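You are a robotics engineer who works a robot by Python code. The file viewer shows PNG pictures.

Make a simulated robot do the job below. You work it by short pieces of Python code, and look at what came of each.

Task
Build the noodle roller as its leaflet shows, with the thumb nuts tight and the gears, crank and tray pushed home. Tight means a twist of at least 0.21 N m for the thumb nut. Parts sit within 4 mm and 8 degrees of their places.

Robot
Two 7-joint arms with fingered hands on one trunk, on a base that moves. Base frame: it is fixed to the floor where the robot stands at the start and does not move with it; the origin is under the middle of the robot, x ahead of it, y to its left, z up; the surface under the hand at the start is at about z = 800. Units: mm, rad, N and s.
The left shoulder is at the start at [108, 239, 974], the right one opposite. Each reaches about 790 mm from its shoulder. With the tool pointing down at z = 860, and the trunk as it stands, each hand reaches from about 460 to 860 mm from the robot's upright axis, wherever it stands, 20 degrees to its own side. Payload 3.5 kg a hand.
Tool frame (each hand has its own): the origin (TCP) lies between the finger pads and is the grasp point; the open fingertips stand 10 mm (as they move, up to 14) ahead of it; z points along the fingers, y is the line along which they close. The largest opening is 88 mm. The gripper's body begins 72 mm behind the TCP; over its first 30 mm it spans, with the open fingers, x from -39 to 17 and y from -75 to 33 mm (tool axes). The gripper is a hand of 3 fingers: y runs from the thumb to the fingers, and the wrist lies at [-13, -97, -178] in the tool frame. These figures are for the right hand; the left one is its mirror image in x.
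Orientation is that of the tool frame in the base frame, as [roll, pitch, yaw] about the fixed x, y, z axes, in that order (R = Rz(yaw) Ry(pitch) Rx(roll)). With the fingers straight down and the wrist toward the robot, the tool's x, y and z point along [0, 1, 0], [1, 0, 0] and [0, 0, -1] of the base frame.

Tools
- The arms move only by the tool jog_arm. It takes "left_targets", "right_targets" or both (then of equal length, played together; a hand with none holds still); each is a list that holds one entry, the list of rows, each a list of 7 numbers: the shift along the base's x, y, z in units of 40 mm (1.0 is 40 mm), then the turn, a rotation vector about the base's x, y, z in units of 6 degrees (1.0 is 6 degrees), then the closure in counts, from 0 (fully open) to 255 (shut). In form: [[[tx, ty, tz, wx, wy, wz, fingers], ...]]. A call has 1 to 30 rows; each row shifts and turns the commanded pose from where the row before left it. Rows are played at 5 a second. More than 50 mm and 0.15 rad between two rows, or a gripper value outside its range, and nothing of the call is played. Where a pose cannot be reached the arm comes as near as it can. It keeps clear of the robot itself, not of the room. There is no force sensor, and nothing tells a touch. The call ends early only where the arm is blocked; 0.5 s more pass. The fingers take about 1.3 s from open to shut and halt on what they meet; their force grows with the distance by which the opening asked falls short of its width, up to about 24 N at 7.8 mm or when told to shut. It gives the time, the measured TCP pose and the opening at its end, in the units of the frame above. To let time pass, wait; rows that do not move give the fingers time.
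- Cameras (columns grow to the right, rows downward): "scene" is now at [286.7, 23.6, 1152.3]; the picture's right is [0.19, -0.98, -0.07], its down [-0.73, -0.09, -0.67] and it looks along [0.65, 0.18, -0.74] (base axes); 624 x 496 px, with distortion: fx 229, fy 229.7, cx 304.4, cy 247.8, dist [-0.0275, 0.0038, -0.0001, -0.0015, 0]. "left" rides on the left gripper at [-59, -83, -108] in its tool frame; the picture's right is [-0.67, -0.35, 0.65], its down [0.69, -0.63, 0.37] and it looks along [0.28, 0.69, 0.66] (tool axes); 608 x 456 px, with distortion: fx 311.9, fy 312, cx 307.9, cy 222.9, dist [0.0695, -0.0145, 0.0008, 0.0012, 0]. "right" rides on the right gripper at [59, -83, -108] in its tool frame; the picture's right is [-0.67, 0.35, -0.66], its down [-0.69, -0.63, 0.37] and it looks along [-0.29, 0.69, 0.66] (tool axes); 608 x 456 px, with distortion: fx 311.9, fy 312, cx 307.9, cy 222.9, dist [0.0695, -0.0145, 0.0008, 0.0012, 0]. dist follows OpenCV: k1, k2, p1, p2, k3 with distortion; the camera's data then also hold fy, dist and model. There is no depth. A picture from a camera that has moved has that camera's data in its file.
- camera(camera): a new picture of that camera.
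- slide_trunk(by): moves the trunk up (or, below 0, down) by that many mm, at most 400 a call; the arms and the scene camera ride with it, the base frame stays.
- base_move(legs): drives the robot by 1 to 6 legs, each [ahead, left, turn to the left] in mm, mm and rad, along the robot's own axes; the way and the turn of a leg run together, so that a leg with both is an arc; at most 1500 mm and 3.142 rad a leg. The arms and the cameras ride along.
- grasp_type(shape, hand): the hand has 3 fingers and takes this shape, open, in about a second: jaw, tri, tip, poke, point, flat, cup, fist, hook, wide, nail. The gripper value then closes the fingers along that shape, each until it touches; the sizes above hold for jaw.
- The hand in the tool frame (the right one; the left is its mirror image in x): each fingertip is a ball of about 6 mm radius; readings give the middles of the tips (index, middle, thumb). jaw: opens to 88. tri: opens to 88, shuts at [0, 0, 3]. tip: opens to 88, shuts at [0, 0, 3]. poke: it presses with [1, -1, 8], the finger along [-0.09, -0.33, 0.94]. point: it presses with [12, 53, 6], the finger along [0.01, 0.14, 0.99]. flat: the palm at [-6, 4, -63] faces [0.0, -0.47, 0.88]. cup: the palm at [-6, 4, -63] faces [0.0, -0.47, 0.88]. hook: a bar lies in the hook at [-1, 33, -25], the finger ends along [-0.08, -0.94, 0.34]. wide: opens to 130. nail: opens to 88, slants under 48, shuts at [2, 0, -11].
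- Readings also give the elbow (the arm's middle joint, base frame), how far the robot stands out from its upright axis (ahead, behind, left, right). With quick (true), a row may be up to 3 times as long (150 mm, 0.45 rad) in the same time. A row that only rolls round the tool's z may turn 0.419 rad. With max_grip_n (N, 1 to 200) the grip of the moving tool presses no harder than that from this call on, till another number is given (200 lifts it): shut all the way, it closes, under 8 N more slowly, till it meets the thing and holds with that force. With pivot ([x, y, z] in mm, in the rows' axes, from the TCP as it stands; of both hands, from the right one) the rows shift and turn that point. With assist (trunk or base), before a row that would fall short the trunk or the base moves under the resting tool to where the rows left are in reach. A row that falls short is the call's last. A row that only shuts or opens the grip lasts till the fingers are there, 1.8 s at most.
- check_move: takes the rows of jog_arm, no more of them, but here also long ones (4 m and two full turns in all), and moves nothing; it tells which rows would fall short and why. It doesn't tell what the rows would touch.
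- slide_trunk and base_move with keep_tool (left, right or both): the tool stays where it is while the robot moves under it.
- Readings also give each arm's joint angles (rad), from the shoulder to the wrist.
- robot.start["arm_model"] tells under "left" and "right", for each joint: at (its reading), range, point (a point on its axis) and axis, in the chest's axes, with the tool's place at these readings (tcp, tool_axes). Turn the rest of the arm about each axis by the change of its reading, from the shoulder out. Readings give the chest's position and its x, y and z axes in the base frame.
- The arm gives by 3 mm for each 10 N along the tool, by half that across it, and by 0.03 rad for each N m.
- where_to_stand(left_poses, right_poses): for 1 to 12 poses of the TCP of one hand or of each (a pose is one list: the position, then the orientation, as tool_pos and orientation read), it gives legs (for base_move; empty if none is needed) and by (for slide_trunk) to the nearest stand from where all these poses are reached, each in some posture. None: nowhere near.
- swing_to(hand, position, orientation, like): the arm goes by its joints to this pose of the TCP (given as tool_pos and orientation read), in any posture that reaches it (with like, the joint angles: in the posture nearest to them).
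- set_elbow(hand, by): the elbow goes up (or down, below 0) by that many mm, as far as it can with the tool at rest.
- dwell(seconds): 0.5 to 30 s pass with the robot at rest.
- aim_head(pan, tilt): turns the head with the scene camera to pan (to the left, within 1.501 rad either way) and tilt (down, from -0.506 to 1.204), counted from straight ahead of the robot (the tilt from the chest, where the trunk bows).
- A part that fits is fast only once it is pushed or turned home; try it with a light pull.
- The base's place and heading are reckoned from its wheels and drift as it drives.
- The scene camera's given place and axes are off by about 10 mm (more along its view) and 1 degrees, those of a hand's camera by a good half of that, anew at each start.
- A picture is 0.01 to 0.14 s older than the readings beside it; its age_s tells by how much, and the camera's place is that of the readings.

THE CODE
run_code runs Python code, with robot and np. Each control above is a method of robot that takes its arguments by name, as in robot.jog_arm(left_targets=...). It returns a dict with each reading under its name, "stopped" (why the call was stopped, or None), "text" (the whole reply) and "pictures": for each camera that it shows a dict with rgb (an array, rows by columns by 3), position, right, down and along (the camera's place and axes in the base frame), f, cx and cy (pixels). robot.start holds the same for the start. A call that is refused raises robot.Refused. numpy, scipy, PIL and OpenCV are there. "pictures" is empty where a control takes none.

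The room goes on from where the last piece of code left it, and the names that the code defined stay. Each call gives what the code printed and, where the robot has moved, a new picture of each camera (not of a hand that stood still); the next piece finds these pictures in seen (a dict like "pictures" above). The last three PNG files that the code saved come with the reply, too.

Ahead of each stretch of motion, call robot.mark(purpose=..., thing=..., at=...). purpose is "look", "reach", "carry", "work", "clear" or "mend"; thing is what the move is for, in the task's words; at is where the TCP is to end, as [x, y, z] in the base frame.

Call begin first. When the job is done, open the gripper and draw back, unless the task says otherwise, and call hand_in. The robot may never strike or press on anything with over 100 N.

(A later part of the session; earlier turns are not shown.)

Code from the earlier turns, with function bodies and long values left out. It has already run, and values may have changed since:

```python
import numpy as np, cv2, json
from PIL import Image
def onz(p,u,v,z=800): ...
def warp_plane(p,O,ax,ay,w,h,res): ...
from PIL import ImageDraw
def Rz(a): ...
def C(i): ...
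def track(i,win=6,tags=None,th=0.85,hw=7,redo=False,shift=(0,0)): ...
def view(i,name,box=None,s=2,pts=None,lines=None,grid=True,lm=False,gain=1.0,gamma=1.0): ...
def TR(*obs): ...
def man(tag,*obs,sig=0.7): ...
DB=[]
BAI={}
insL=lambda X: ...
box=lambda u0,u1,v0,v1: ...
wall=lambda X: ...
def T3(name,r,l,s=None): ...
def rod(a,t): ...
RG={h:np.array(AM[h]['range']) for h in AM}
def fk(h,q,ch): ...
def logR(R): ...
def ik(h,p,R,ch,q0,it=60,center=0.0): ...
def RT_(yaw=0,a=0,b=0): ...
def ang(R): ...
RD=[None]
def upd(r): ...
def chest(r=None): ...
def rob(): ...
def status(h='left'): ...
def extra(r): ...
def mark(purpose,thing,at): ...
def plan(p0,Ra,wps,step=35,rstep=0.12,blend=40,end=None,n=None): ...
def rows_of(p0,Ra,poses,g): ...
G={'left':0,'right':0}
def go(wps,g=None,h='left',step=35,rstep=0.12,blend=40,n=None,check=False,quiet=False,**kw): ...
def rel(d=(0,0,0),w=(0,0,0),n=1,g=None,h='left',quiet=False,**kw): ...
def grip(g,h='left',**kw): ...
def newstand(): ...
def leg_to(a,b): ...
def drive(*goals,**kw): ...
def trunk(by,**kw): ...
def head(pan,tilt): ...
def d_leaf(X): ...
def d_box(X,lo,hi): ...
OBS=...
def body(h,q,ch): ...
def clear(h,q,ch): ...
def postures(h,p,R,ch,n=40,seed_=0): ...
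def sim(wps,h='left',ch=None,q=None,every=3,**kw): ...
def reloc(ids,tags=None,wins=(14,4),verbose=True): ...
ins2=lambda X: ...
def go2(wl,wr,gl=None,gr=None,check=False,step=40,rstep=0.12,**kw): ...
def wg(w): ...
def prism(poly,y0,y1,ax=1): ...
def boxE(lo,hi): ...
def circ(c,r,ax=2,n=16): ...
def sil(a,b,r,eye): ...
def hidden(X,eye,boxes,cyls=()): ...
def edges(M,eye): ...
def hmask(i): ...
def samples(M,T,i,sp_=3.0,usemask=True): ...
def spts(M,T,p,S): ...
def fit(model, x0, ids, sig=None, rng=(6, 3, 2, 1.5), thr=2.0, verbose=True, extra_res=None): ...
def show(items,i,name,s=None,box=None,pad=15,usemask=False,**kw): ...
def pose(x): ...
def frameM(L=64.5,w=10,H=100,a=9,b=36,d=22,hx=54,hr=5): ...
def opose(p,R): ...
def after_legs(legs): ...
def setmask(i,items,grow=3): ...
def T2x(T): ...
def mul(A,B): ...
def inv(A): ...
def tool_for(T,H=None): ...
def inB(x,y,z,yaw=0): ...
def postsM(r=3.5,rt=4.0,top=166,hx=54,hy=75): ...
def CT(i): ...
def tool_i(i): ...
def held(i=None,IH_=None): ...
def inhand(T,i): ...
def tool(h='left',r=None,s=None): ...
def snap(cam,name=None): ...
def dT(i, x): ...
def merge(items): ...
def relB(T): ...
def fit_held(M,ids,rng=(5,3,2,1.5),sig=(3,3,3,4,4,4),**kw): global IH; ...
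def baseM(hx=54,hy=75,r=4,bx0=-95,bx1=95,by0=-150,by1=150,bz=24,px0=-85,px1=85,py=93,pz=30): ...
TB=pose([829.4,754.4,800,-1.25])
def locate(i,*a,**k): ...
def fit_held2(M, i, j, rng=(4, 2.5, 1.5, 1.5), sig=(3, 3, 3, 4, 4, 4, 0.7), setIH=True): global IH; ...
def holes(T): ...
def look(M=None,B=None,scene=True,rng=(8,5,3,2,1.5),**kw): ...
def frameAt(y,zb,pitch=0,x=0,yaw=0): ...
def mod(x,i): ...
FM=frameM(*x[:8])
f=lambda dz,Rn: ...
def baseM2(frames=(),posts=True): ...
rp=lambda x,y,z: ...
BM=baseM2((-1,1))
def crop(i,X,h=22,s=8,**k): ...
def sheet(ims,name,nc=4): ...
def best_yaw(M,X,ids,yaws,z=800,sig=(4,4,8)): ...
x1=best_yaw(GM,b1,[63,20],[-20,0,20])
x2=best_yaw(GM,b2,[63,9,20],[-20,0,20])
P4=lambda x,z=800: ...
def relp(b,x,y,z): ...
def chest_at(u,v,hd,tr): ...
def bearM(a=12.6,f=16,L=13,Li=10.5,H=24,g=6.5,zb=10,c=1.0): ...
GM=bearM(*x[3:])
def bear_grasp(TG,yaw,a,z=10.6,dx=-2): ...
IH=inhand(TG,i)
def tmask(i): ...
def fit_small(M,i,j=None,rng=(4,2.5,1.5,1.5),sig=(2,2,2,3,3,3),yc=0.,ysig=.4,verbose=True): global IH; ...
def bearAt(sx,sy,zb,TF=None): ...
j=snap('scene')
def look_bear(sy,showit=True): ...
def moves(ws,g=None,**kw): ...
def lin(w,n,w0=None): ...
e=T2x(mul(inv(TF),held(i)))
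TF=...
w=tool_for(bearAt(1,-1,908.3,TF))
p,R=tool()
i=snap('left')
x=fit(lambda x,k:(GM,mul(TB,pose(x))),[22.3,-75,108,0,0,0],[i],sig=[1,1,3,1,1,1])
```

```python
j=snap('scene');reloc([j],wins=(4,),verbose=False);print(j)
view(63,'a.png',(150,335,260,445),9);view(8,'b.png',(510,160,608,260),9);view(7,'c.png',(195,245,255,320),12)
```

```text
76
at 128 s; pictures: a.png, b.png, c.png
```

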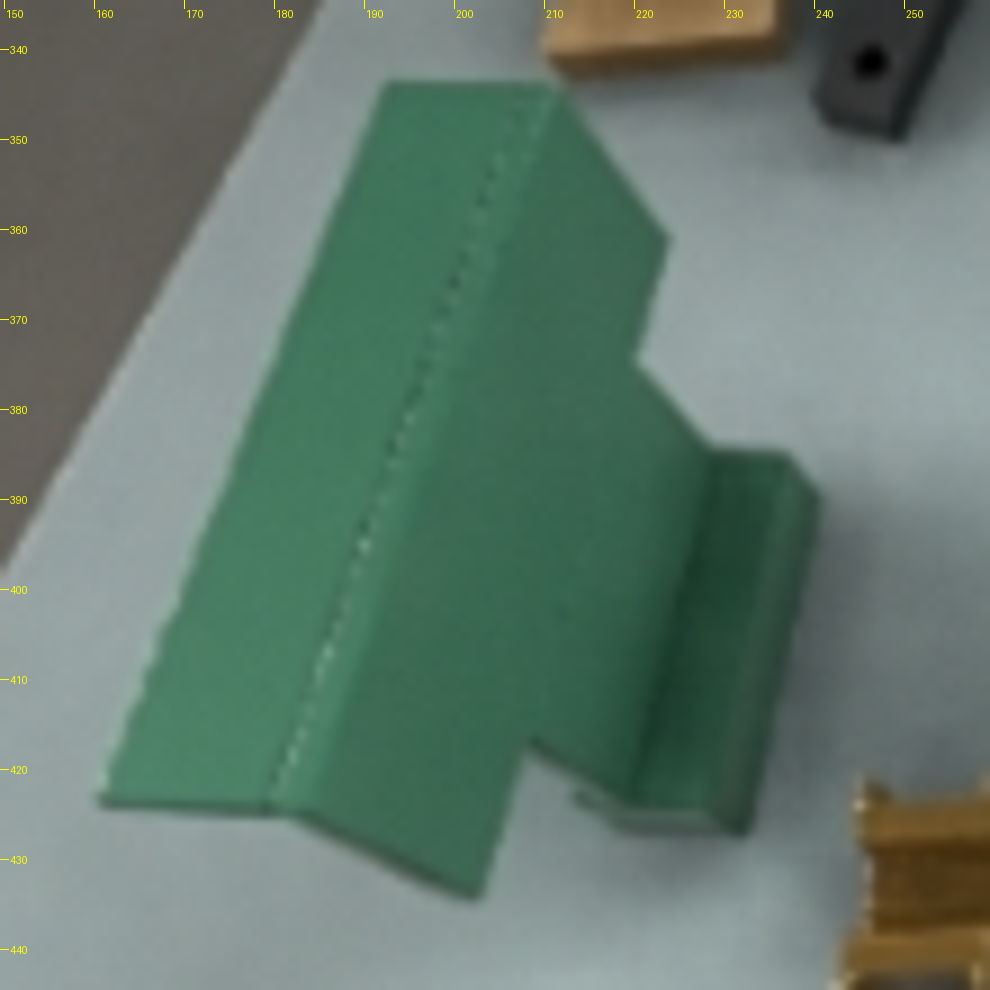

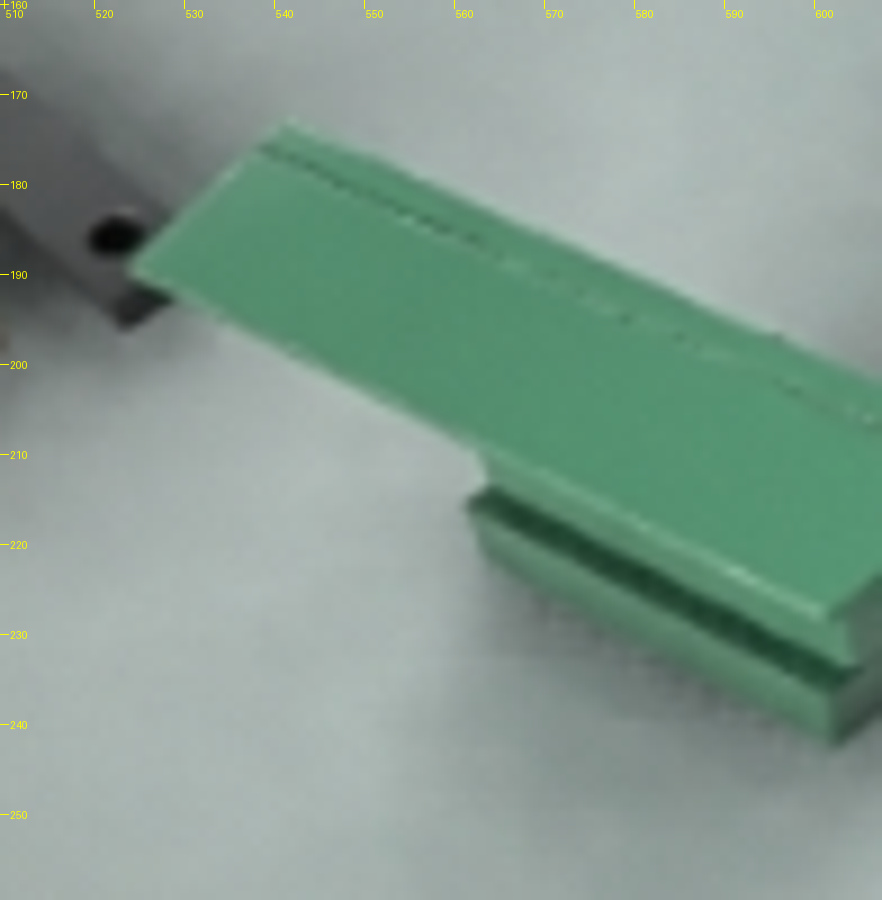

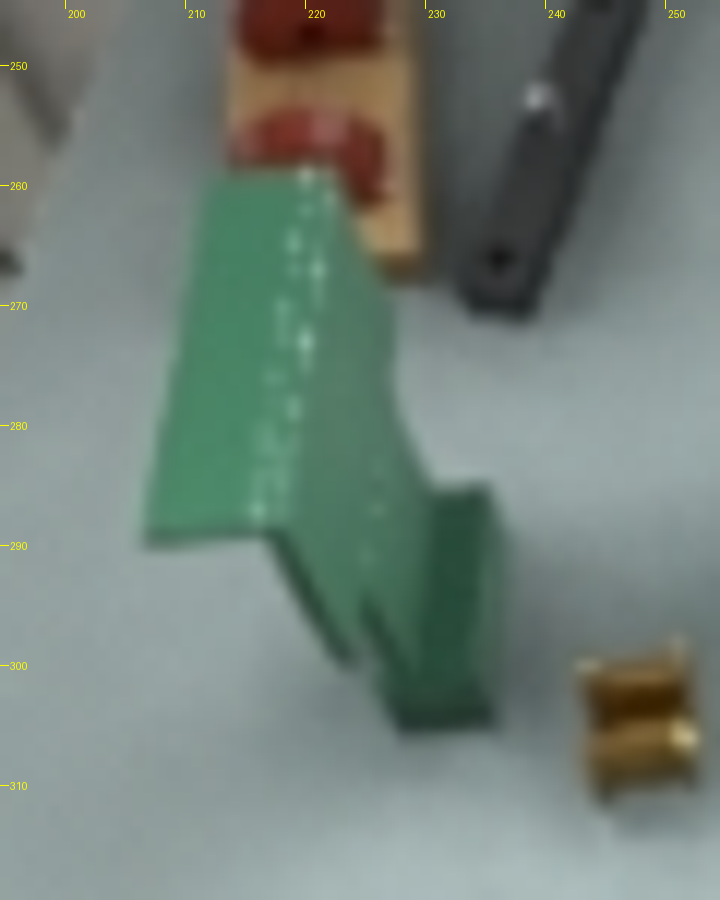

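```python
for n,o in dict(roofBL=[(63,192.5,343.5),(7,211.5,259),(8,524,189.5)],roofBR=[(63,211.5,343.5),(7,222.3,258.5),(8,541.5,172.5)],roofFL=[(63,160,423),(7,206.2,289.5),(8,601,227.5)],footFR=[(63,232.5,427.5),(7,235.7,305)],footFRt=[(63,228,424.3),(7,234.5,303.3)],footBR=[(63,240.7,389.5),(7,237,289.5)],plateB=[(63,224,361),(7,227.7,271)],plateF=[(63,203,434.5),(7,224,300)]).items(): print(n,*TR(*o))
print(onz(C(8),601.5,242.5,800),onz(C(8),563.5,221.5,800))
```

```text
roofBL [515.65 821.09 946.31] [array([-0.5,  0.2]), array([0.2, 0.2]), array([-0.5, -0.4])]
roofBR [519.12 789.45 946.66] [array([-0.2,  0.6]), array([ 0.1, -0.2]), array([-0.4, -0. ])]
roofFL [413.15 808.82 945.88] [array([0. , 0.6]), array([ 0.1, -0.3]), array([-0.2,  0.3])]
footFR [440.78 765.8  801.01] [array([-0.1, -0. ]), array([0., 0.])]
footFRt [442.46 769.92 810.54] [array([1. , 0.4]), array([-0.6, -0.2])]
footBR [500.58 773.86 797.76] [array([0., 0.]), array([-0., -0.])]
plateB [519.62 789.93 880.39] [array([0., 0.]), array([-0., -0.])]
plateF [417.21 778.76 878.51] [array([-0.1, -0. ]), array([0., 0.])]
[437.87 791.42 800.  ] [496.54 797.09 800.  ]
at 128 s; pictures: none, as the robot has not moved
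```

```python
OBS['guard']=lambda X:d_box(X@Rz(np.radians(6))-np.array([467,783,0])@Rz(np.radians(6)),[-52,0,800],[52,33,946])
def body(h,q,ch):
    t,R,P,A=fk(h,q,ch);sx=-1 if h=='left' else 1;L=lambda a,b,r,n=6:[np.r_[a+(b-a)*f,r] for f in np.linspace(0,1,n)]
    T=lambda x,y,z:t+R@np.array([sx*x,y,z])
    return np.array(L(P[1],P[3],55,8)+L(P[3],P[5],40,12)+L(P[5],T(-11,-50,-115),37,4)+L(T(-11,-25,-90),T(-6,8,-62),27,3)+L(T(59,-83,-108),T(59,-83,-108)*.5+T(-11,-60,-130)*.5,20,2))
for stand,tr in [((150,590,-22),-253)]:
    ch=chest_at(*stand,tr);print(stand)
    q=sim([([560,700,1000],RT_(-80,0)),([515,688,870],RT_(-76,0)),([491,678,811],RT_(-76,0))],ch=ch,every=3)
    q=sim([([560,700,1000],RT_(-80,0)),([805,679,1000],RT_(-91,0)),([805,679,919],RT_(-91,0))],ch=ch,q=q,every=4)
print('b1')
for stand,tr in [((20,450,0),-253),((20,520,10),-253),((50,400,10),-253)]:
    for q,e,m,c in sorted(postures('left',[436,723,811],RT_(101,-12),chest_at(*stand,tr),30),key=lambda a:-a[2])[:4]: print(stand,q,e.round(),round(m,2),c)
print('place')
for stand,tr in [((180,590,-10),-253),((180,560,0),-253)]:
    for q,e,m,c in sorted(postures('left',[852,829,940],RT_(89,-12),chest_at(*stand,tr),30),key=lambda a:-a[2])[:4]: print(stand,q,e.round(),round(m,2),c)
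```

```text
(150, 590, -22)
0 [ 712.  796. 1137.] e 0.0 [ 0.68  1.9  -0.39  1.73  2.71 -1.31 -0.54] elb [ 435. 1037. 1273.] {'leaf': 205, 'wall': 238, 'sill': 257, 'table': 322, 'guard': 201}
3 [ 643.  752. 1074.] e 0.0 [ 0.78  2.03 -0.67  2.1   2.61 -0.94 -0.57] elb [ 411. 1038. 1298.] {'leaf': 110, 'wall': 302, 'sill': 282, 'table': 308, 'guard': 201}
6 [ 574.  709. 1011.] e 0.0 [ 0.75  1.96 -0.75  2.38  2.21 -0.71 -0.27] elb [ 425. 1039. 1281.] {'leaf': 37, 'wall': 363, 'sill': 333, 'table': 244, 'guard': 139}
9 [533. 693. 922.] e 0.0 [ 0.29  1.68 -0.51  2.48  1.51 -0.71  0.22] elb [ 445. 1049. 1195.] {'leaf': 19, 'wall': 405, 'sill': 371, 'table': 155, 'guard': 65}
12 [497. 681. 827.] e 0.0 [ 0.12  1.33 -0.64  2.43  1.03 -0.83  0.36] elb [ 424. 1047. 1082.] {'leaf': 10, 'wall': 442, 'sill': 415, 'table': 60, 'guard': 5}
13 [491. 678. 811.] e 0.0 [ 0.09  1.28 -0.66  2.4   0.98 -0.84  0.35] elb [ 416. 1045. 1065.] {'leaf': 9, 'wall': 448, 'sill': 424, 'table': 44, 'guard': -4}
0 [497. 680. 826.] e 0.0 [ 0.11  1.32 -0.63  2.43  1.04 -0.84  0.35] elb [ 422. 1047. 1080.] {'leaf': 9, 'wall': 442, 'sill': 415, 'table': 59, 'guard': 5}
4 [542. 694. 950.] e 0.0 [ 0.26  1.74 -0.39  2.46  1.72 -0.73  0.1 ] elb [ 441. 1049. 1215.] {'leaf': 22, 'wall': 395, 'sill': 361, 'table': 183, 'guard': 92}
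8 [ 639.  693. 1000.] e 0.0 [ 0.54  1.51 -0.35  2.08  2.16 -1.21 -0.12] elb [ 478. 1028. 1164.] {'leaf': 43, 'wall': 294, 'sill': 268, 'table': 233, 'guard': 151}
12 [ 770.  682. 1000.] e 0.0 [ 0.92  1.14 -0.46  1.42  2.26 -1.67 -0.33] elb [ 552.  939. 1113.] {'leaf': 156, 'wall': 153, 'sill': 136, 'table': 233, 'guard': 145}
16 [805. 679. 919.] e 0.0 [ 0.89  0.9  -0.36  1.13  2.09 -1.72 -0.55] elb [ 559.  891. 1063.] {'leaf': 176, 'wall': 116, 'sill': 87, 'table': 152, 'guard': 88}
b1
(20, 450, 0) [ 1.63  0.84 -2.1   1.93 -2.45  1.73 -0.29] [ 365.  810. 1193.] 0.41 {'leaf': 4, 'wall': 469, 'sill': 443, 'table': 41, 'guard': 23}
(20, 450, 0) [ 0.28 -0.22  0.03  1.9  -0.07 -2.36  2.43] [136. 619. 883.] 0.18 {'leaf': 4, 'wall': 469, 'sill': 443, 'table': 41, 'guard': 23}
(20, 450, 0) [ 0.28 -0.24  0.05  1.9  -0.11 -2.33  2.39] [136. 612. 885.] 0.16 {'leaf': 4, 'wall': 469, 'sill': 443, 'table': 41, 'guard': 23}
(20, 450, 0) [ 0.28 -0.28  0.08  1.9  -0.18 -2.27  2.33] [135. 602. 887.] 0.12 {'leaf': 4, 'wall': 469, 'sill': 443, 'table': 41, 'guard': 23}
(20, 520, 10) [ 1.96  0.23 -2.37  1.66 -1.84  1.32 -0.18] [ 349.  744. 1234.] 0.2 {'leaf': 4, 'wall': 469, 'sill': 443, 'table': 41, 'guard': 23}
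(20, 520, 10) [ 1.99  0.19 -2.42  1.66  2.07 -1.26 -2.61] [ 347.  731. 1240.] 0.15 {'leaf': 4, 'wall': 469, 'sill': 443, 'table': 41, 'guard': 23}
(20, 520, 10) [ 0.41 -0.25 -0.31  1.65  0.2  -2.63  2.87] [141. 691. 898.] 0.13 {'leaf': 4, 'wall': 469, 'sill': 443, 'table': 41, 'guard': 23}
(20, 520, 10) [ 0.42 -0.25 -0.31  1.65  0.2  -2.63  2.87] [141. 691. 898.] 0.13 {'leaf': 4, 'wall': 469, 'sill': 443, 'table': 41, 'guard': 23}
(50, 400, 10) [ 0.29 -0.15 -0.07  1.88  0.01 -2.33  2.36] [138. 604. 881.] 0.25 {'leaf': 4, 'wall': 469, 'sill': 443, 'table': 41, 'guard': 23}
(50, 400, 10) [ 0.32  0.05 -0.22  1.88  0.44 -2.63  2.76] [141. 660. 879.] 0.24 {'leaf': 4, 'wall': 469, 'sill': 443, 'table': 41, 'guard': 23}
(50, 400, 10) [ 0.29 -0.22 -0.01  1.88 -0.11 -2.23  2.25] [138. 585. 884.] 0.18 {'leaf': 4, 'wall': 469, 'sill': 443, 'table': 41, 'guard': 23}
(50, 400, 10) [ 0.29 -0.26  0.02  1.88 -0.18 -2.18  2.19] [139. 574. 887.] 0.14 {'leaf': 4, 'wall': 469, 'sill': 443, 'table': 41, 'guard': 23}
place
(180, 590, -10) [ 1.04  0.13  0.32  1.15  1.55  2.31 -2.5 ] [ 534.  766. 1010.] 0.5 {'leaf': 73, 'wall': 69, 'sill': 43, 'table': 153, 'guard': 14}
(180, 590, -10) [ 1.03  0.16  0.27  1.15  1.58  2.35 -2.5 ] [ 535.  774. 1009.] 0.5 {'leaf': 81, 'wall': 69, 'sill': 43, 'table': 152, 'guard': 12}
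(180, 590, -10) [ 1.06  0.09  0.4   1.15 -0.02 -2.25  2.26] [ 533.  754. 1011.] 0.49 {'leaf': 62, 'wall': 69, 'sill': 43, 'table': 154, 'guard': 19}
(180, 590, -10) [ 1.03  0.19  0.23  1.15  1.6   2.37 -2.5 ] [ 536.  780. 1010.] 0.49 {'leaf': 86, 'wall': 69, 'sill': 43, 'table': 153, 'guard': 12}
(180, 560, 0) [ 1.2   0.15  0.08  0.84  1.87  2.16 -2.25] [ 523.  779. 1054.] 0.55 {'leaf': 86, 'wall': 69, 'sill': 43, 'table': 170, 'guard': 54}
(180, 560, 0) [ 1.21  0.12  0.15  0.84  1.81  2.14 -2.27] [ 522.  772. 1053.] 0.52 {'leaf': 81, 'wall': 69, 'sill': 43, 'table': 170, 'guard': 54}
(180, 560, 0) [ 1.21  0.11  0.19  0.84  1.78  2.12 -2.27] [ 522.  768. 1053.] 0.51 {'leaf': 79, 'wall': 69, 'sill': 43, 'table': 170, 'guard': 54}
(180, 560, 0) [ 1.21  0.09  0.24  0.84  0.04 -2.1   2.3 ] [ 521.  763. 1053.] 0.49 {'leaf': 75, 'wall': 69, 'sill': 43, 'table': 170, 'guard': 55}
at 128 s; pictures: none, as the robot has not moved
```

```python
def toolview(j,i,name,xo=8):
    t,R=tool_i(i);p=C(j)
    im,_,_=warp_plane(p,t+R@[xo,-190,-250],R[:,1],R[:,2],270,280,0.3)
    im=Image.fromarray(im);dr=ImageDraw.Draw(im)
    for y in range(-180,81,20): a=(y+190)/.3;dr.line([(a,0),(a,im.height)],fill=(255,255,0) if y==0 else (90,90,200));dr.text((a+2,2),str(y),fill='yellow')
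    for z in range(-240,21,20): a=(z+250)/.3;dr.line([(0,a),(im.width,a)],fill=(255,255,0) if z==0 else (90,90,200));dr.text((2,a+2),str(z),fill='yellow')
    return im
sheet([toolview(24,23,''),toolview(76,75,'')],'a.png',2)
print([(d['id'],d['cam']) for d in DB[60:]])
```

```text
[(60, 'left'), (61, 'scene'), (62, 'left'), (63, 'scene'), (64, 'left'), (65, 'scene'), (66, 'left'), (67, 'scene'), (68, 'left'), (69, 'left'), (70, 'left'), (71, 'scene'), (72, 'left'), (73, 'left'), (74, 'left'), (75, 'left'), (76, 'scene')]
at 128 s; pictures: a.png
```

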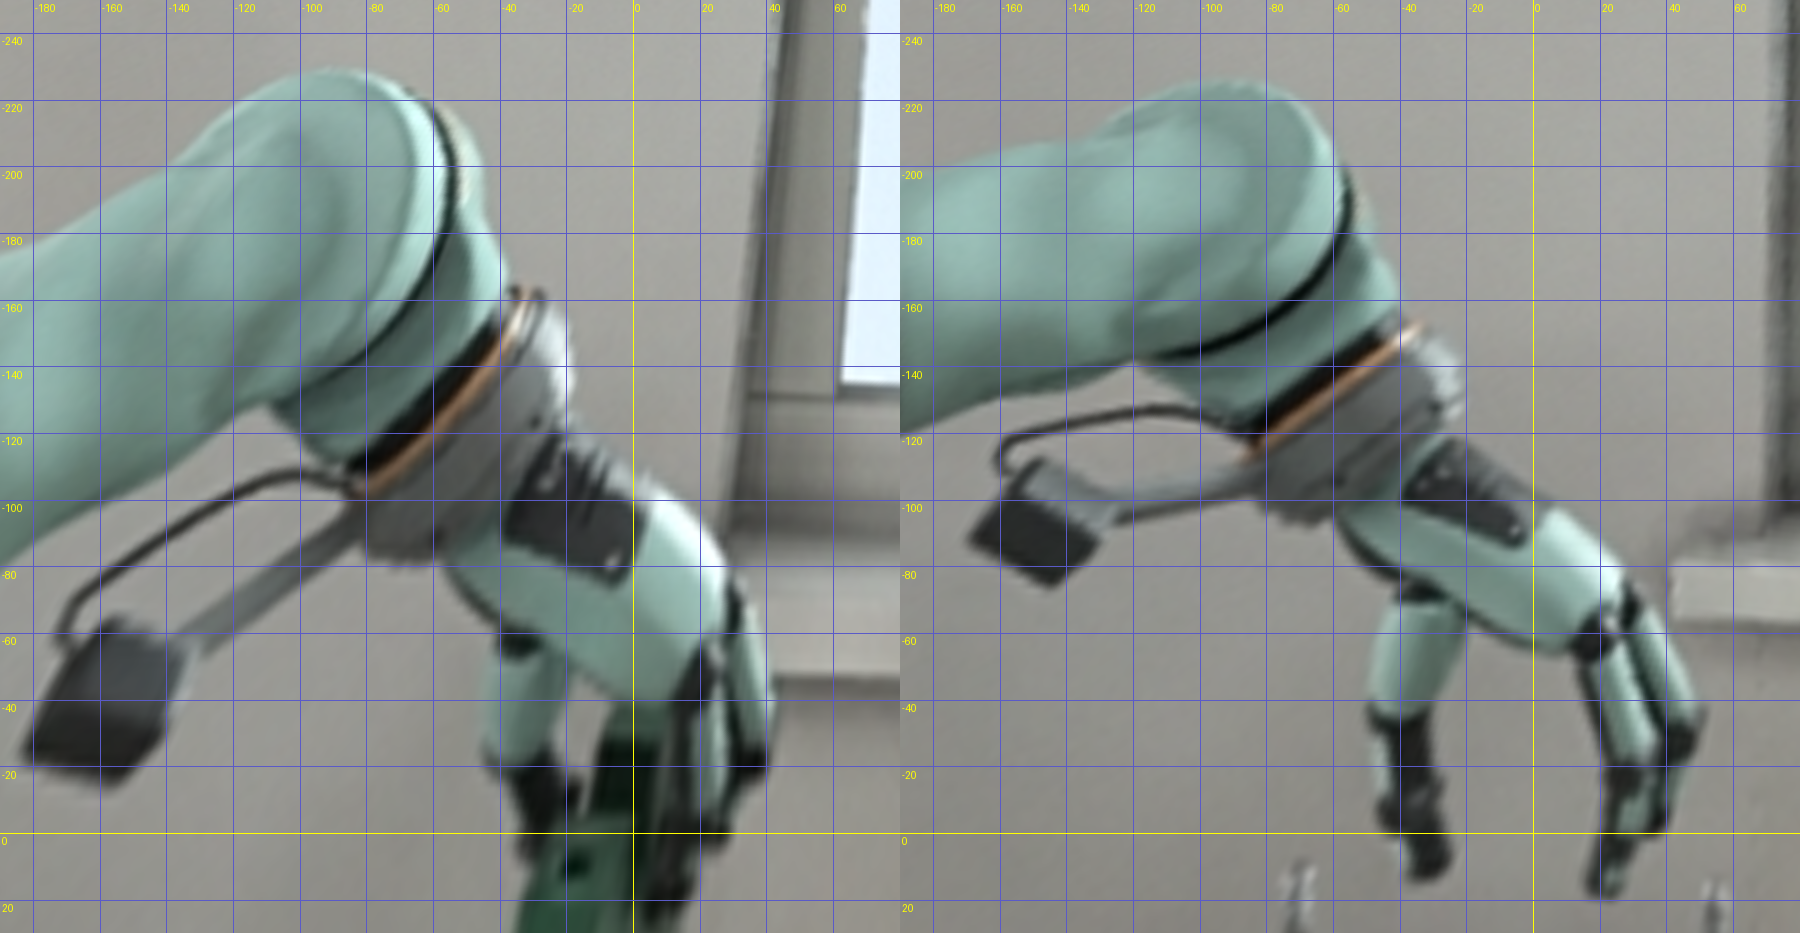

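```python
PLACED=[(GM,pose([22.4,-75,108,0]))]
BM=merge([(baseM2((-1,1)),pose([0,0,0,0]))]+PLACED)
ch=chest_at(20,420,0,-173)
q=sim([([440,740,980],RT_(-10,0)),([432,720,880],RT_(11,0)),([436,723,815],RT_(11,0)),([418,697,818],RT_(58,0)),([418,697,811],RT_(-32,8))],ch=ch,every=3)
mark("reach","bearing",[436,723,815])
drive((20,420,0))
head(0.6,0.8)
j=snap('scene');reloc([j],wins=(20,8,4),verbose=False);status()
```

```text
0 [ 486.  826. 1030.] e 0.0 [ 0.69  1.91 -0.39  1.72  2.68 -1.29 -0.5 ] elb [ 145.  940. 1188.] {'leaf': 179, 'wall': 456, 'sill': 436, 'table': 263, 'guard': 119}
3 [ 465.  787. 1007.] e 0.0 [ 0.81  2.09 -0.63  2.06  2.38 -0.85 -0.08] elb [ 114.  926. 1227.] {'leaf': 152, 'wall': 475, 'sill': 446, 'table': 240, 'guard': 96}
6 [444. 748. 982.] e 0.0 [ 0.72  2.12 -0.52  2.32  1.81 -0.8   0.82] elb [ 113.  921. 1236.] {'leaf': 129, 'wall': 495, 'sill': 461, 'table': 215, 'guard': 76}
9 [434. 724. 899.] e 0.0 [ 0.54  1.69 -0.41  2.48  1.34 -1.41  1.72] elb [ 164.  952. 1122.] {'leaf': 93, 'wall': 507, 'sill': 476, 'table': 132, 'guard': 24}
12 [434. 721. 817.] e 0.0 [ 0.45  1.38 -0.54  2.42  1.06 -1.64  1.91] elb [ 176.  944. 1024.] {'leaf': 69, 'wall': 507, 'sill': 493, 'table': 50, 'guard': 24}
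15 [427. 710. 817.] e 0.0 [ 0.57  1.2  -0.64  2.44  1.3  -2.22  2.5 ] elb [209. 920. 982.] {'leaf': 64, 'wall': 518, 'sill': 503, 'table': 50, 'guard': 33}
17 [421. 702. 817.] e 8.3 [ 0.84  1.26 -0.93  2.42  1.57 -2.41  2.97] elb [ 249.  914. 1020.] {'leaf': 67, 'wall': 526, 'sill': 510, 'table': 52, 'guard': 30}
18 [419. 699. 818.] e 29.2 [ 1.64  1.35 -1.84  2.4   1.46 -1.87  2.97] elb [ 300.  887. 1144.] {'leaf': 61, 'wall': 521, 'sill': 505, 'table': 53, 'guard': 32}
19 [418. 697. 818.] e 27.9 [ 1.32  1.32 -1.48  2.43  1.56 -2.2   2.98] elb [ 290.  898. 1093.] {'leaf': 65, 'wall': 527, 'sill': 510, 'table': 54, 'guard': 38}
20 [418. 697. 817.] e 8.3 [ 0.85  1.24 -0.94  2.44  1.57 -2.45  2.97] elb [ 251.  911. 1016.] {'leaf': 66, 'wall': 529, 'sill': 513, 'table': 52, 'guard': 36}
21 [418. 697. 817.] e 0.0 [ 0.84  1.25 -0.96  2.46  1.44 -2.34  2.84] elb [ 249.  912. 1016.] {'leaf': 57, 'wall': 528, 'sill': 512, 'table': 50, 'guard': 46}
24 [418. 697. 815.] e 0.0 [ 0.32  0.95 -0.36  2.48  1.11 -2.23  1.96] elb [164. 891. 906.] {'leaf': 53, 'wall': 525, 'sill': 510, 'table': 48, 'guard': 50}
27 [418. 697. 813.] e 0.0 [ 0.25  1.13 -0.33  2.48  1.01 -1.73  1.48] elb [146. 924. 950.] {'leaf': 48, 'wall': 524, 'sill': 509, 'table': 47, 'guard': 52}
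30 [418. 697. 812.] e 0.0 [ 0.19  1.27 -0.27  2.43  1.05 -1.34  1.  ] elb [134. 942. 987.] {'leaf': 44, 'wall': 524, 'sill': 510, 'table': 45, 'guard': 43}
32 [418. 697. 811.] e 0.0 [ 0.18  1.33 -0.27  2.4   1.12 -1.17  0.74] elb [ 133.  947. 1005.] {'leaf': 43, 'wall': 525, 'sill': 511, 'table': 44, 'guard': 35}
robot [ 20.   425.57  -0.78] None
head [0.602, 0.799] None
left tcp [ 497.77  832.19 1031.1 ] ang [-58.61   3.9    0.09] w 37.6 q [0.754, 1.848, -0.405, 1.662, 2.702, -1.403, -0.504] elb [ 162.  949. 1173.] rob [ 17.91 425.36  -0.81] tr [-174.0, 281.0] t 131.0
at 131 s; pictures: scene, right, left
```

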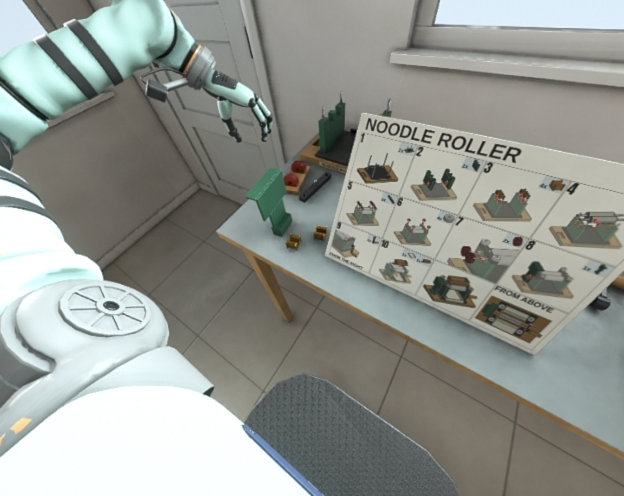

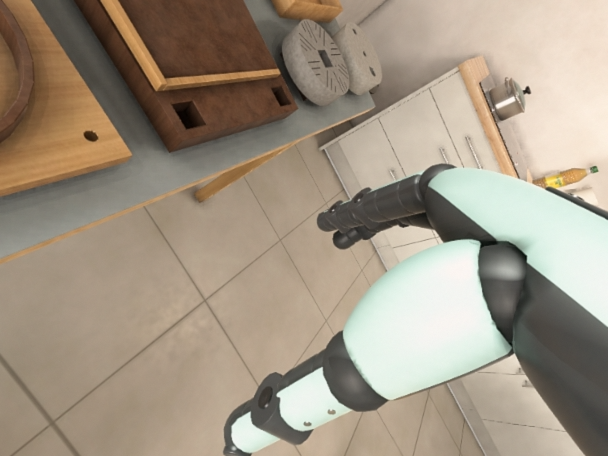

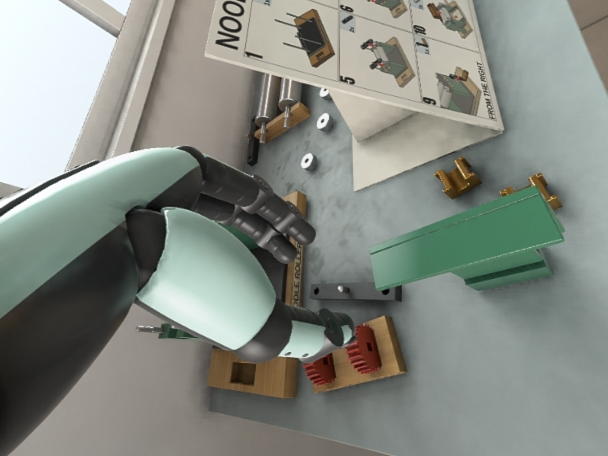

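```python
i=snap('left');reloc([i],wins=(6,4),verbose=False);print(i)
def simq(wps,ch,q,**kw):
    p0,Ra,_,_=fk('left',q,ch);ps=plan(p0,Ra,wps,**kw);lo,hi=RG['left'].T;worst=0;mm=np.full(7,9.);cl={}
    for p,R in ps:
        q,e=ik('left',p,R,ch,q,center=0.05);worst=max(worst,e);mm=np.minimum(mm,np.minimum(q-lo,hi-q))
        for k,v in clear('left',q,ch).items(): cl[k]=min(cl.get(k,999),v)
    print('  err %.1f'%worst,'margins',mm,cl,'end',q,'elb',fk('left',q,ch)[2][3].round());return q
q0=np.array(RD[0]['left_joint angles'])
for stand in [(-60,425,0),(-70,350,0),(-90,380,10)]:
    ch=chest_at(*stand,-174);print(stand)
    q=ik('left',np.array([440,760,1000.]),RT_(-30,0),ch,q0,center=.05)[0]
    simq([([432,720,880],RT_(11,0)),([436,723,815],RT_(11,0)),([418,697,818],RT_(58,0)),([418,697,811],RT_(-32,8))],ch,q)
```

```text
78
(-60, 425, 0)
  err 0.0 margins [1.74 0.88 1.32 0.28 0.87 0.62 0.06] {'leaf': 43, 'wall': 499, 'sill': 466, 'table': 44, 'guard': 22} end [ 0.95  1.48 -1.07  2.16  1.08 -0.87  0.84] elb [ 146.  939. 1082.]
(-70, 350, 0)
  err 0.0 margins [1.79 0.8  1.72 0.37 0.68 0.76 0.42] {'leaf': 43, 'wall': 499, 'sill': 466, 'table': 44, 'guard': 22} end [ 0.69  1.57 -0.81  2.    1.33 -0.71  0.41] elb [  98.  878. 1087.]
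(-90, 380, 10)
  err 0.0 margins [1.75 1.28 1.47 0.57 0.89 0.73 0.44] {'leaf': 43, 'wall': 499, 'sill': 466, 'table': 44, 'guard': 22} end [ 1.09  1.21 -1.06  1.83  1.34 -0.9   0.44] elb [  94.  892. 1045.]
at 131 s; pictures: none, as the robot has not moved
```

```python
drive((-80,370,5))
j=snap('scene');reloc([j],wins=(15,6,4),verbose=False);status()
go([([415,740,990],RT_(-15,0)),([420,720,885],RT_(11,0))],g=wg(52),step=28)
i=snap('left');reloc([i],wins=(6,4),verbose=False)
x1=fit(lambda x,k:(GM,P4(x)),x1,[i],sig=[4,4,5],rng=(8,5,3,2,1.5));x2=fit(lambda x,k:(GM,P4(x)),x2,[i,78],sig=[4,4,5],rng=(8,5,3,2,1.5))
show([(GM,P4(x1)),(GM,P4(x2))],i,'a.png',s=5)
```

```text
robot [-78.02 367.41   5.32] None
left tcp [ 355.51  823.04 1030.4 ] ang [-52.71   4.01   0.03] w 37.6 q [0.757, 1.845, -0.405, 1.66, 2.698, -1.405, -0.501] elb [  10.  902. 1173.] rob [-79.13 366.4    5.26] tr [-174.0, 281.0] t 132.8  
left tcp [417.9  719.43 883.  ] ang [10.83  0.17  0.03] w 53.6 q [0.967, 1.428, -0.78, 2.084, 1.339, -1.414, 1.499] elb [  96.  894. 1078.] rob [-78.92 366.46   5.26] tr [-174.0, 281.0] t 135.3  
fit [434.95 721.89  11.44] n [163] med 0.28 sd [0.08 0.08 0.31]
fit [490.53 676.41  14.9 ] n [136, 89] med 0.37 sd [0.09 0.09 0.33]
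at 135 s; pictures: scene, right, left, a.png
```

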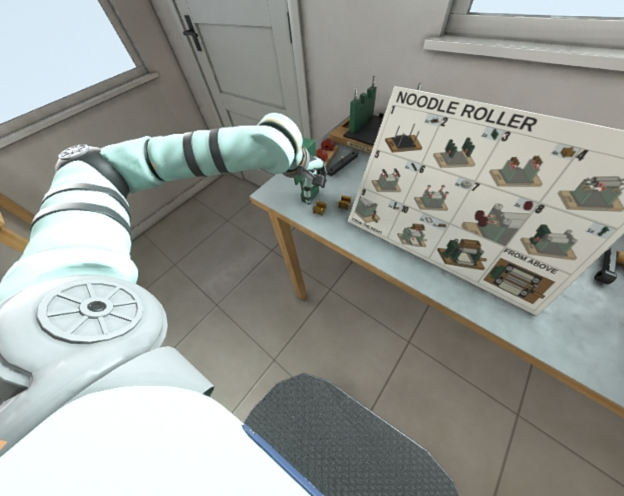

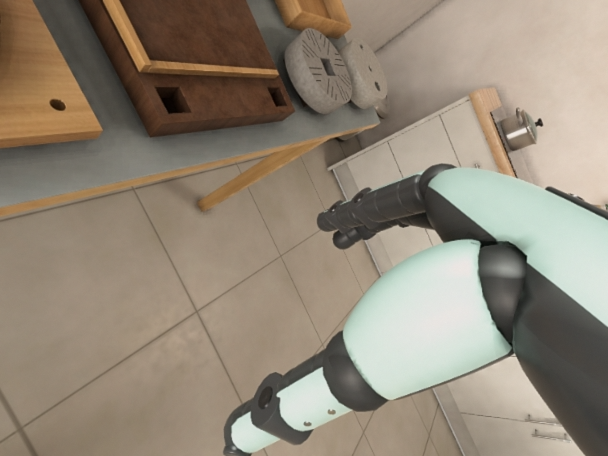

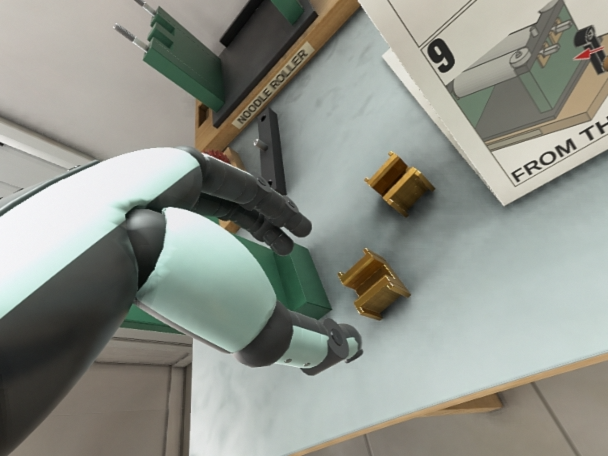

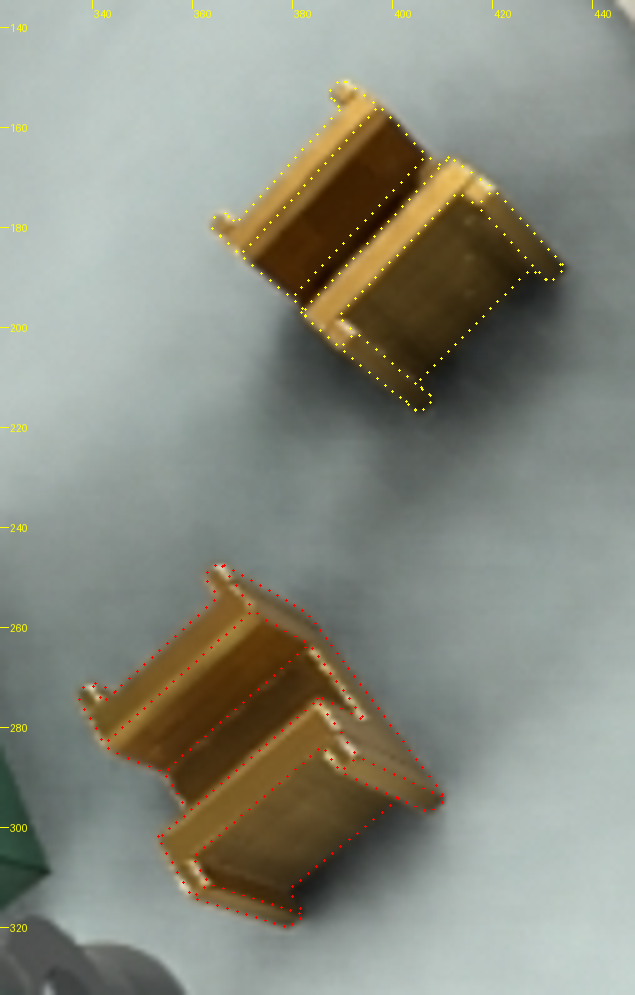

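```python
def turn_bearing(x,dest=(418,697),yaw=58):
    R=RT_(x[2],0);p=np.array([x[0],x[1],816.])-2*R[:,0]
    go([(p+[0,0,30],R),(p,R)],step=16,blend=10,g=wg(52))
    grip(255,max_grip_n=8);print(RD[0]['left_fingertips'])
    R2=RT_(yaw,0);p2=np.array([dest[0],dest[1],816.])-2*R2[:,0]
    mark("carry","bearing",p2)
    go([(p+[0,0,8],R),(p2+[0,0,8],R2),(p2,R2)],step=16,rstep=.13,blend=6)
    grip(wg(58),quiet=True)
    i=snap('left');x=fit(lambda x,k:(GM,P4(x)),[dest[0],dest[1],yaw],[i],sig=[4,4,8],rng=(8,5,3,2,1.5));show([(GM,P4(x))],i,'a.png',s=5,pad=30)
    return x
x=turn_bearing(x1)
```

```text
left tcp [436.61 721.28 815.5 ] ang [11.73  0.06 -0.32] w 53.6 q [0.881, 1.29, -0.831, 1.963, 1.126, -1.321, 1.487] elb [ 111.  885. 1033.] rob [-78.82 366.61   5.18] tr [-174.0, 281.0] t 137.1  
left tcp [436.61 721.28 815.6 ] ang [11.73  0.06 -0.32] w 19.7 q [0.881, 1.29, -0.831, 1.963, 1.126, -1.321, 1.487] elb [ 111.  885. 1033.] rob [-78.82 366.61   5.18] tr [-174.0, 281.0] t 138.8  
[[-5.0, 14.5, 2.9], [9.4, 13.1, 3.3], [0.6, -20.0, 3.0]]
left tcp [420.73 695.58 816.4 ] ang [57.97 -0.34 -0.15] w 17.7 q [1.073, 1.065, -0.979, 1.951, 1.482, -2.243, 2.733] elb [ 173.  842. 1010.] rob [-78.82 366.61   5.18] tr [-174.0, 281.0] t 141.2  
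fit [416.89 693.23  59.93] n [121] med 0.18 sd [0.06 0.09 0.23]
at 143 s; pictures: scene, left, a.png
```

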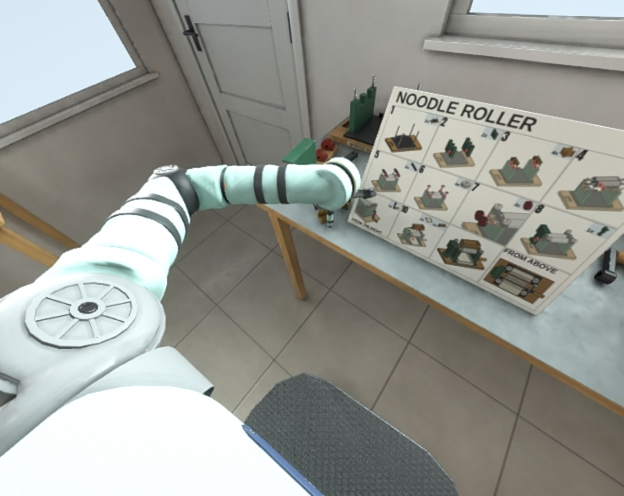

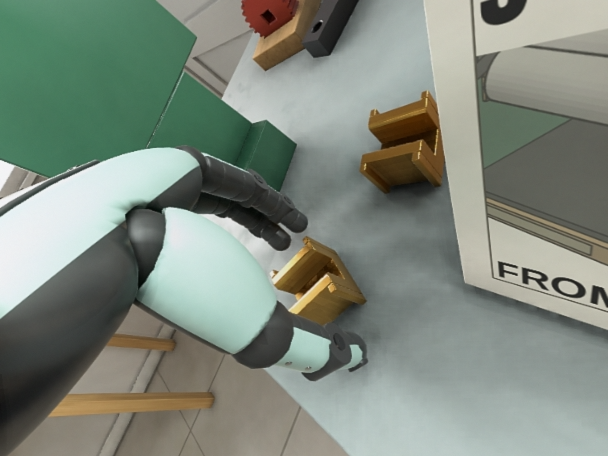

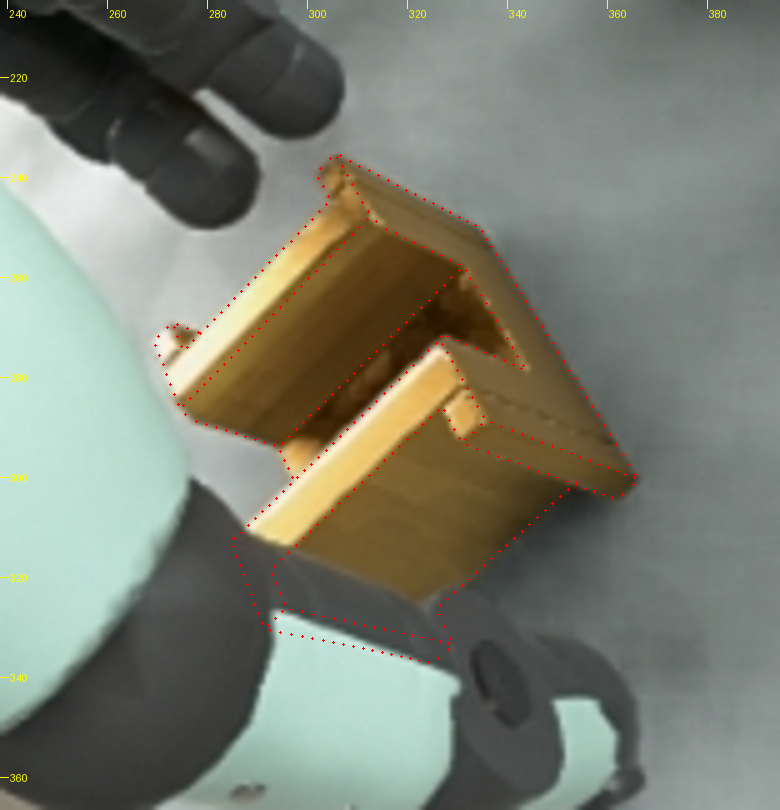

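```python
def pick_bearing_flange(x,a):
    global IH
    TG=P4(x);w=bear_grasp(TG,x[2]-90,a);mark("reach","bearing",w[0]);p,R=tool()
    ym=(ang(R)[0]+ang(w[1])[0])/2
    go([(TG[0]+[0,0,21],RT_(ym,a/2)),(w[0]+[0,0,6],w[1]),w],step=12,rstep=.13,blend=6)
    i=snap('left');IH=inhand(TG,i);fit_held(GM,[i],sig=(2,2,2,3,.3,.3));print(IH[0],tool()[0])
    return i
i=pick_bearing_flange(x,8)
```

```text
left tcp [415.42 692.19 810.  ] ang [-30.33   7.68   0.03] w 60.3 q [0.869, 1.37, -0.874, 1.981, 1.295, -0.916, 0.534] elb [  96.  894. 1049.] rob [-78.82 366.61   5.18] tr [-174.0, 281.0] t 145.8  
fit [ 0.38  1.    0.38  0.08  0.02 -0.01] n [82] med 0.10 sd [0.27 0.39 0.48 0.34 0.19 0.19]
held at [416.22 694.06 800.38  60.01   0.02  -0.01] in base [-411.77  -69.34  800.38   61.26    0.02   -0.01]
[ 0.43  0.13 10.63] [415.19 692.49 810.86]
at 146 s; pictures: scene, left
```

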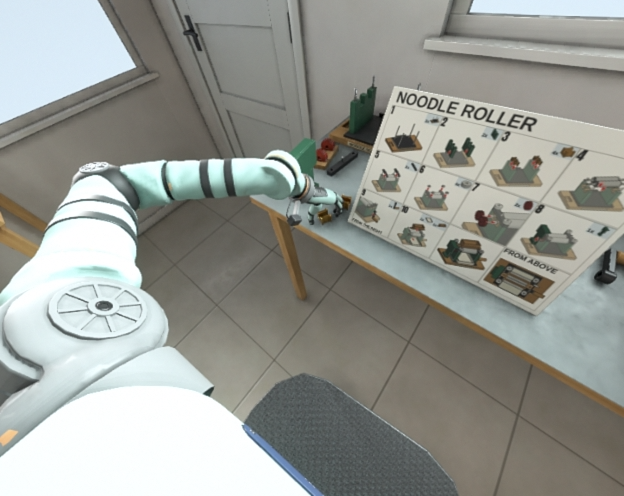

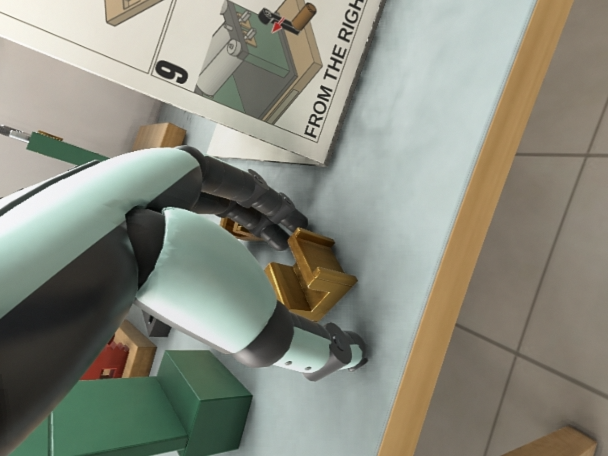

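```python
SA=(180,590,-30)
def carry_to_stand(stand,pm,yaw,a,b_=0,lift=None,**kw):
    b=rob();loc=Rz(-np.radians(stand[2]))@(np.array(pm,float)-[stand[0],stand[1],0]);p,R=tool()
    wps=([(p+[0,0,lift],R)] if lift else [])+[(relp(b,*loc),RT_(yaw-stand[2]+b[2],a,b_))]
    return go(wps,blend=60,rstep=.14,**kw)
grip(255,max_grip_n=8);print(RD[0]['left_fingertips'])
mark("carry","bearing",[852,829,919])
carry_to_stand(SA,[790,800,1030],-91,8,lift=150)
i=snap('left');fit_small(GM,i,rng=(8,5,3,2,1.5));print(RD[0]['left_fingertips'])
show([(GM,held(i))],i,'a.png',s=5,pad=30,gamma=.7)
```

```text
left tcp [415.36 691.9  810.5 ] ang [-30.16   7.62   0.15] w 19.8 q [0.867, 1.372, -0.874, 1.981, 1.295, -0.916, 0.538] elb [  96.  894. 1049.] rob [-78.82 366.61   5.18] tr [-174.0, 281.0] t 147.9  
[[-5.6, 15.6, 2.7], [10.4, 13.3, 3.0], [0.2, -21.3, 3.7]]
left tcp [ 298.96  889.61 1029.3 ] ang [-55.88   8.37   0.15] w 19.2 q [1.478, 2.089, -1.311, 1.665, 2.883, -1.407, -0.892] elb [ -48.  890. 1204.] rob [-78.82 366.61   5.18] tr [-174.0, 281.0] t 151.0  
fit [-0.27  3.48 -0.97  3.19  1.89  0.11] n [134] med 0.27 sd [0.19 0.27 0.32 0.31 0.32 0.34]
IH [ 0.02 -3.34 11.57] ymid -3.23 in base [-534.2   127.77 1019.24   38.77    1.27    0.08]
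[[-5.6, 15.6, 2.7], [7.8, 13.7, 3.8], [-1.4, -21.1, 3.1]]
at 151 s; pictures: scene, left, a.png
```

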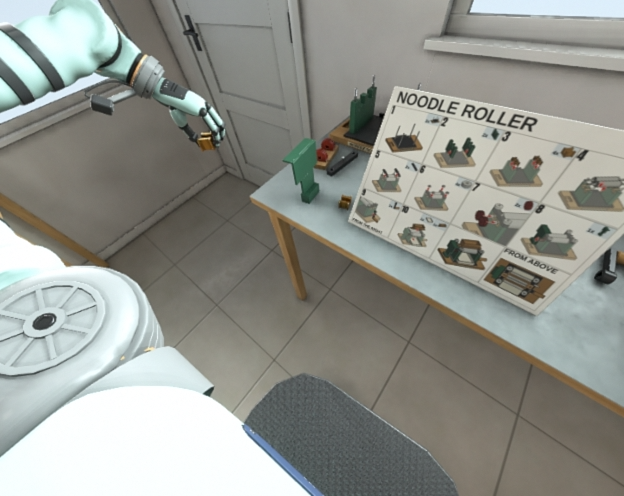

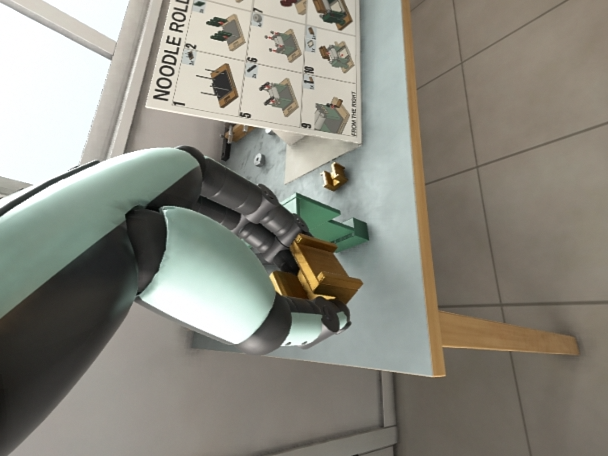

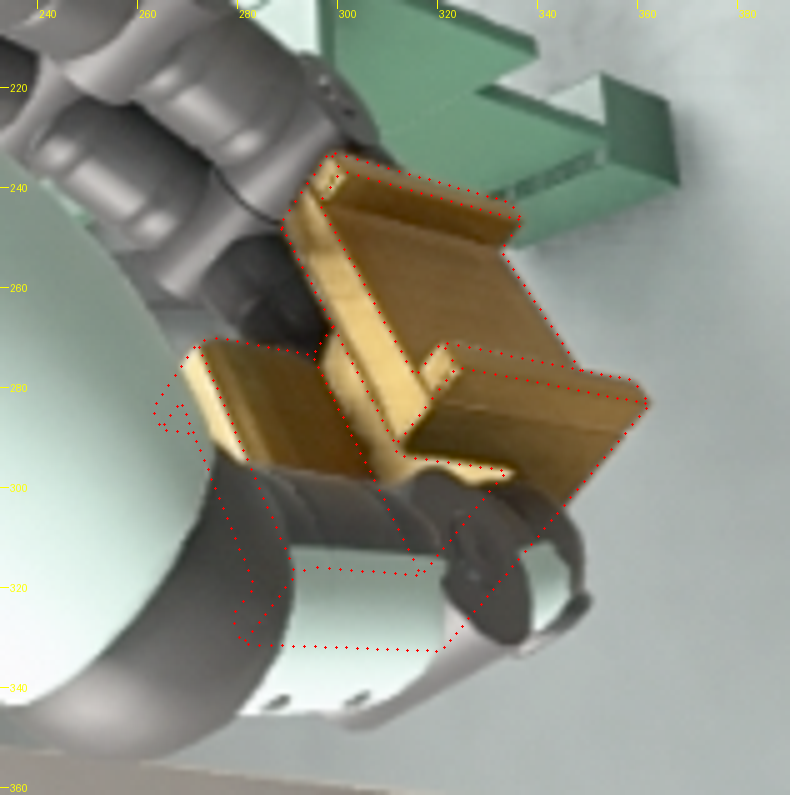

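```python
def arrive(stand,pan,tilt,via=()):
    drive(*via,stand)
    if pan is not None: head(pan,tilt)
    j=snap('scene');reloc([j],wins=(20,8,4),verbose=False);print('at',rob(),'n',(BAI['oi']==j).sum());return j
def hover_bear(sx,sy,TF=None,z=941):
    w=tool_for(bearAt(sx,sy,z,TF));p0,R0_=tool()
    moves(plan(p0,R0_,[(w[0]+[0,0,50],w[1]),(w[0]+[0,0,6],w[1])],step=24,blend=25)+[w]);status()
    return look_bear(sy)
j=arrive(SA,0.6,0.55)
i,TF=hover_bear(1,1)
```

```text
robot [177.18 593.54 -30.51] None
head [0.602, 0.55] None
at [179.34 596.57 -30.3 ] n 351
STOP None
  > left hand out of reach, approached as far as the arm can: row 4 (row 4: joint 3, 5 at its end (1 is at the shoulder); short by 16.0 mm and 0.017 rad)
  > left joints allow a turn about the tool's z of: [0.0, -2.793]
left tcp [ 838.97  822.35 1004.8 ] ang [-94.     9.57   0.38] w 19.1 q [2.253, 1.943, -2.14, 1.4, 2.878, -1.484, -1.045] elb [ 546.  987. 1188.] rob [179.34 596.57 -30.3 ] tr [-173.0, 281.0] t 157.2  
fit [ -0.07  75.23 132.35   0.47   0.13   0.05] n [383] med 0.20 sd [0.06 0.09 0.18 0.06 0.09 0.05]
fit [-0.5   0.19 -0.28  0.53  1.25  0.59] n [137] med 0.30 sd [0.21 0.31 0.32 0.24 0.34 0.34]
IH [-0.54 -3.5  11.76] ymid -3.18 in base [ 10.42  71.14 992.8    1.18   1.55   0.81]
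in frame [10.32 -4.13 60.48  0.72  1.42  0.75]
at 157 s; pictures: scene, right, left, a.png
```

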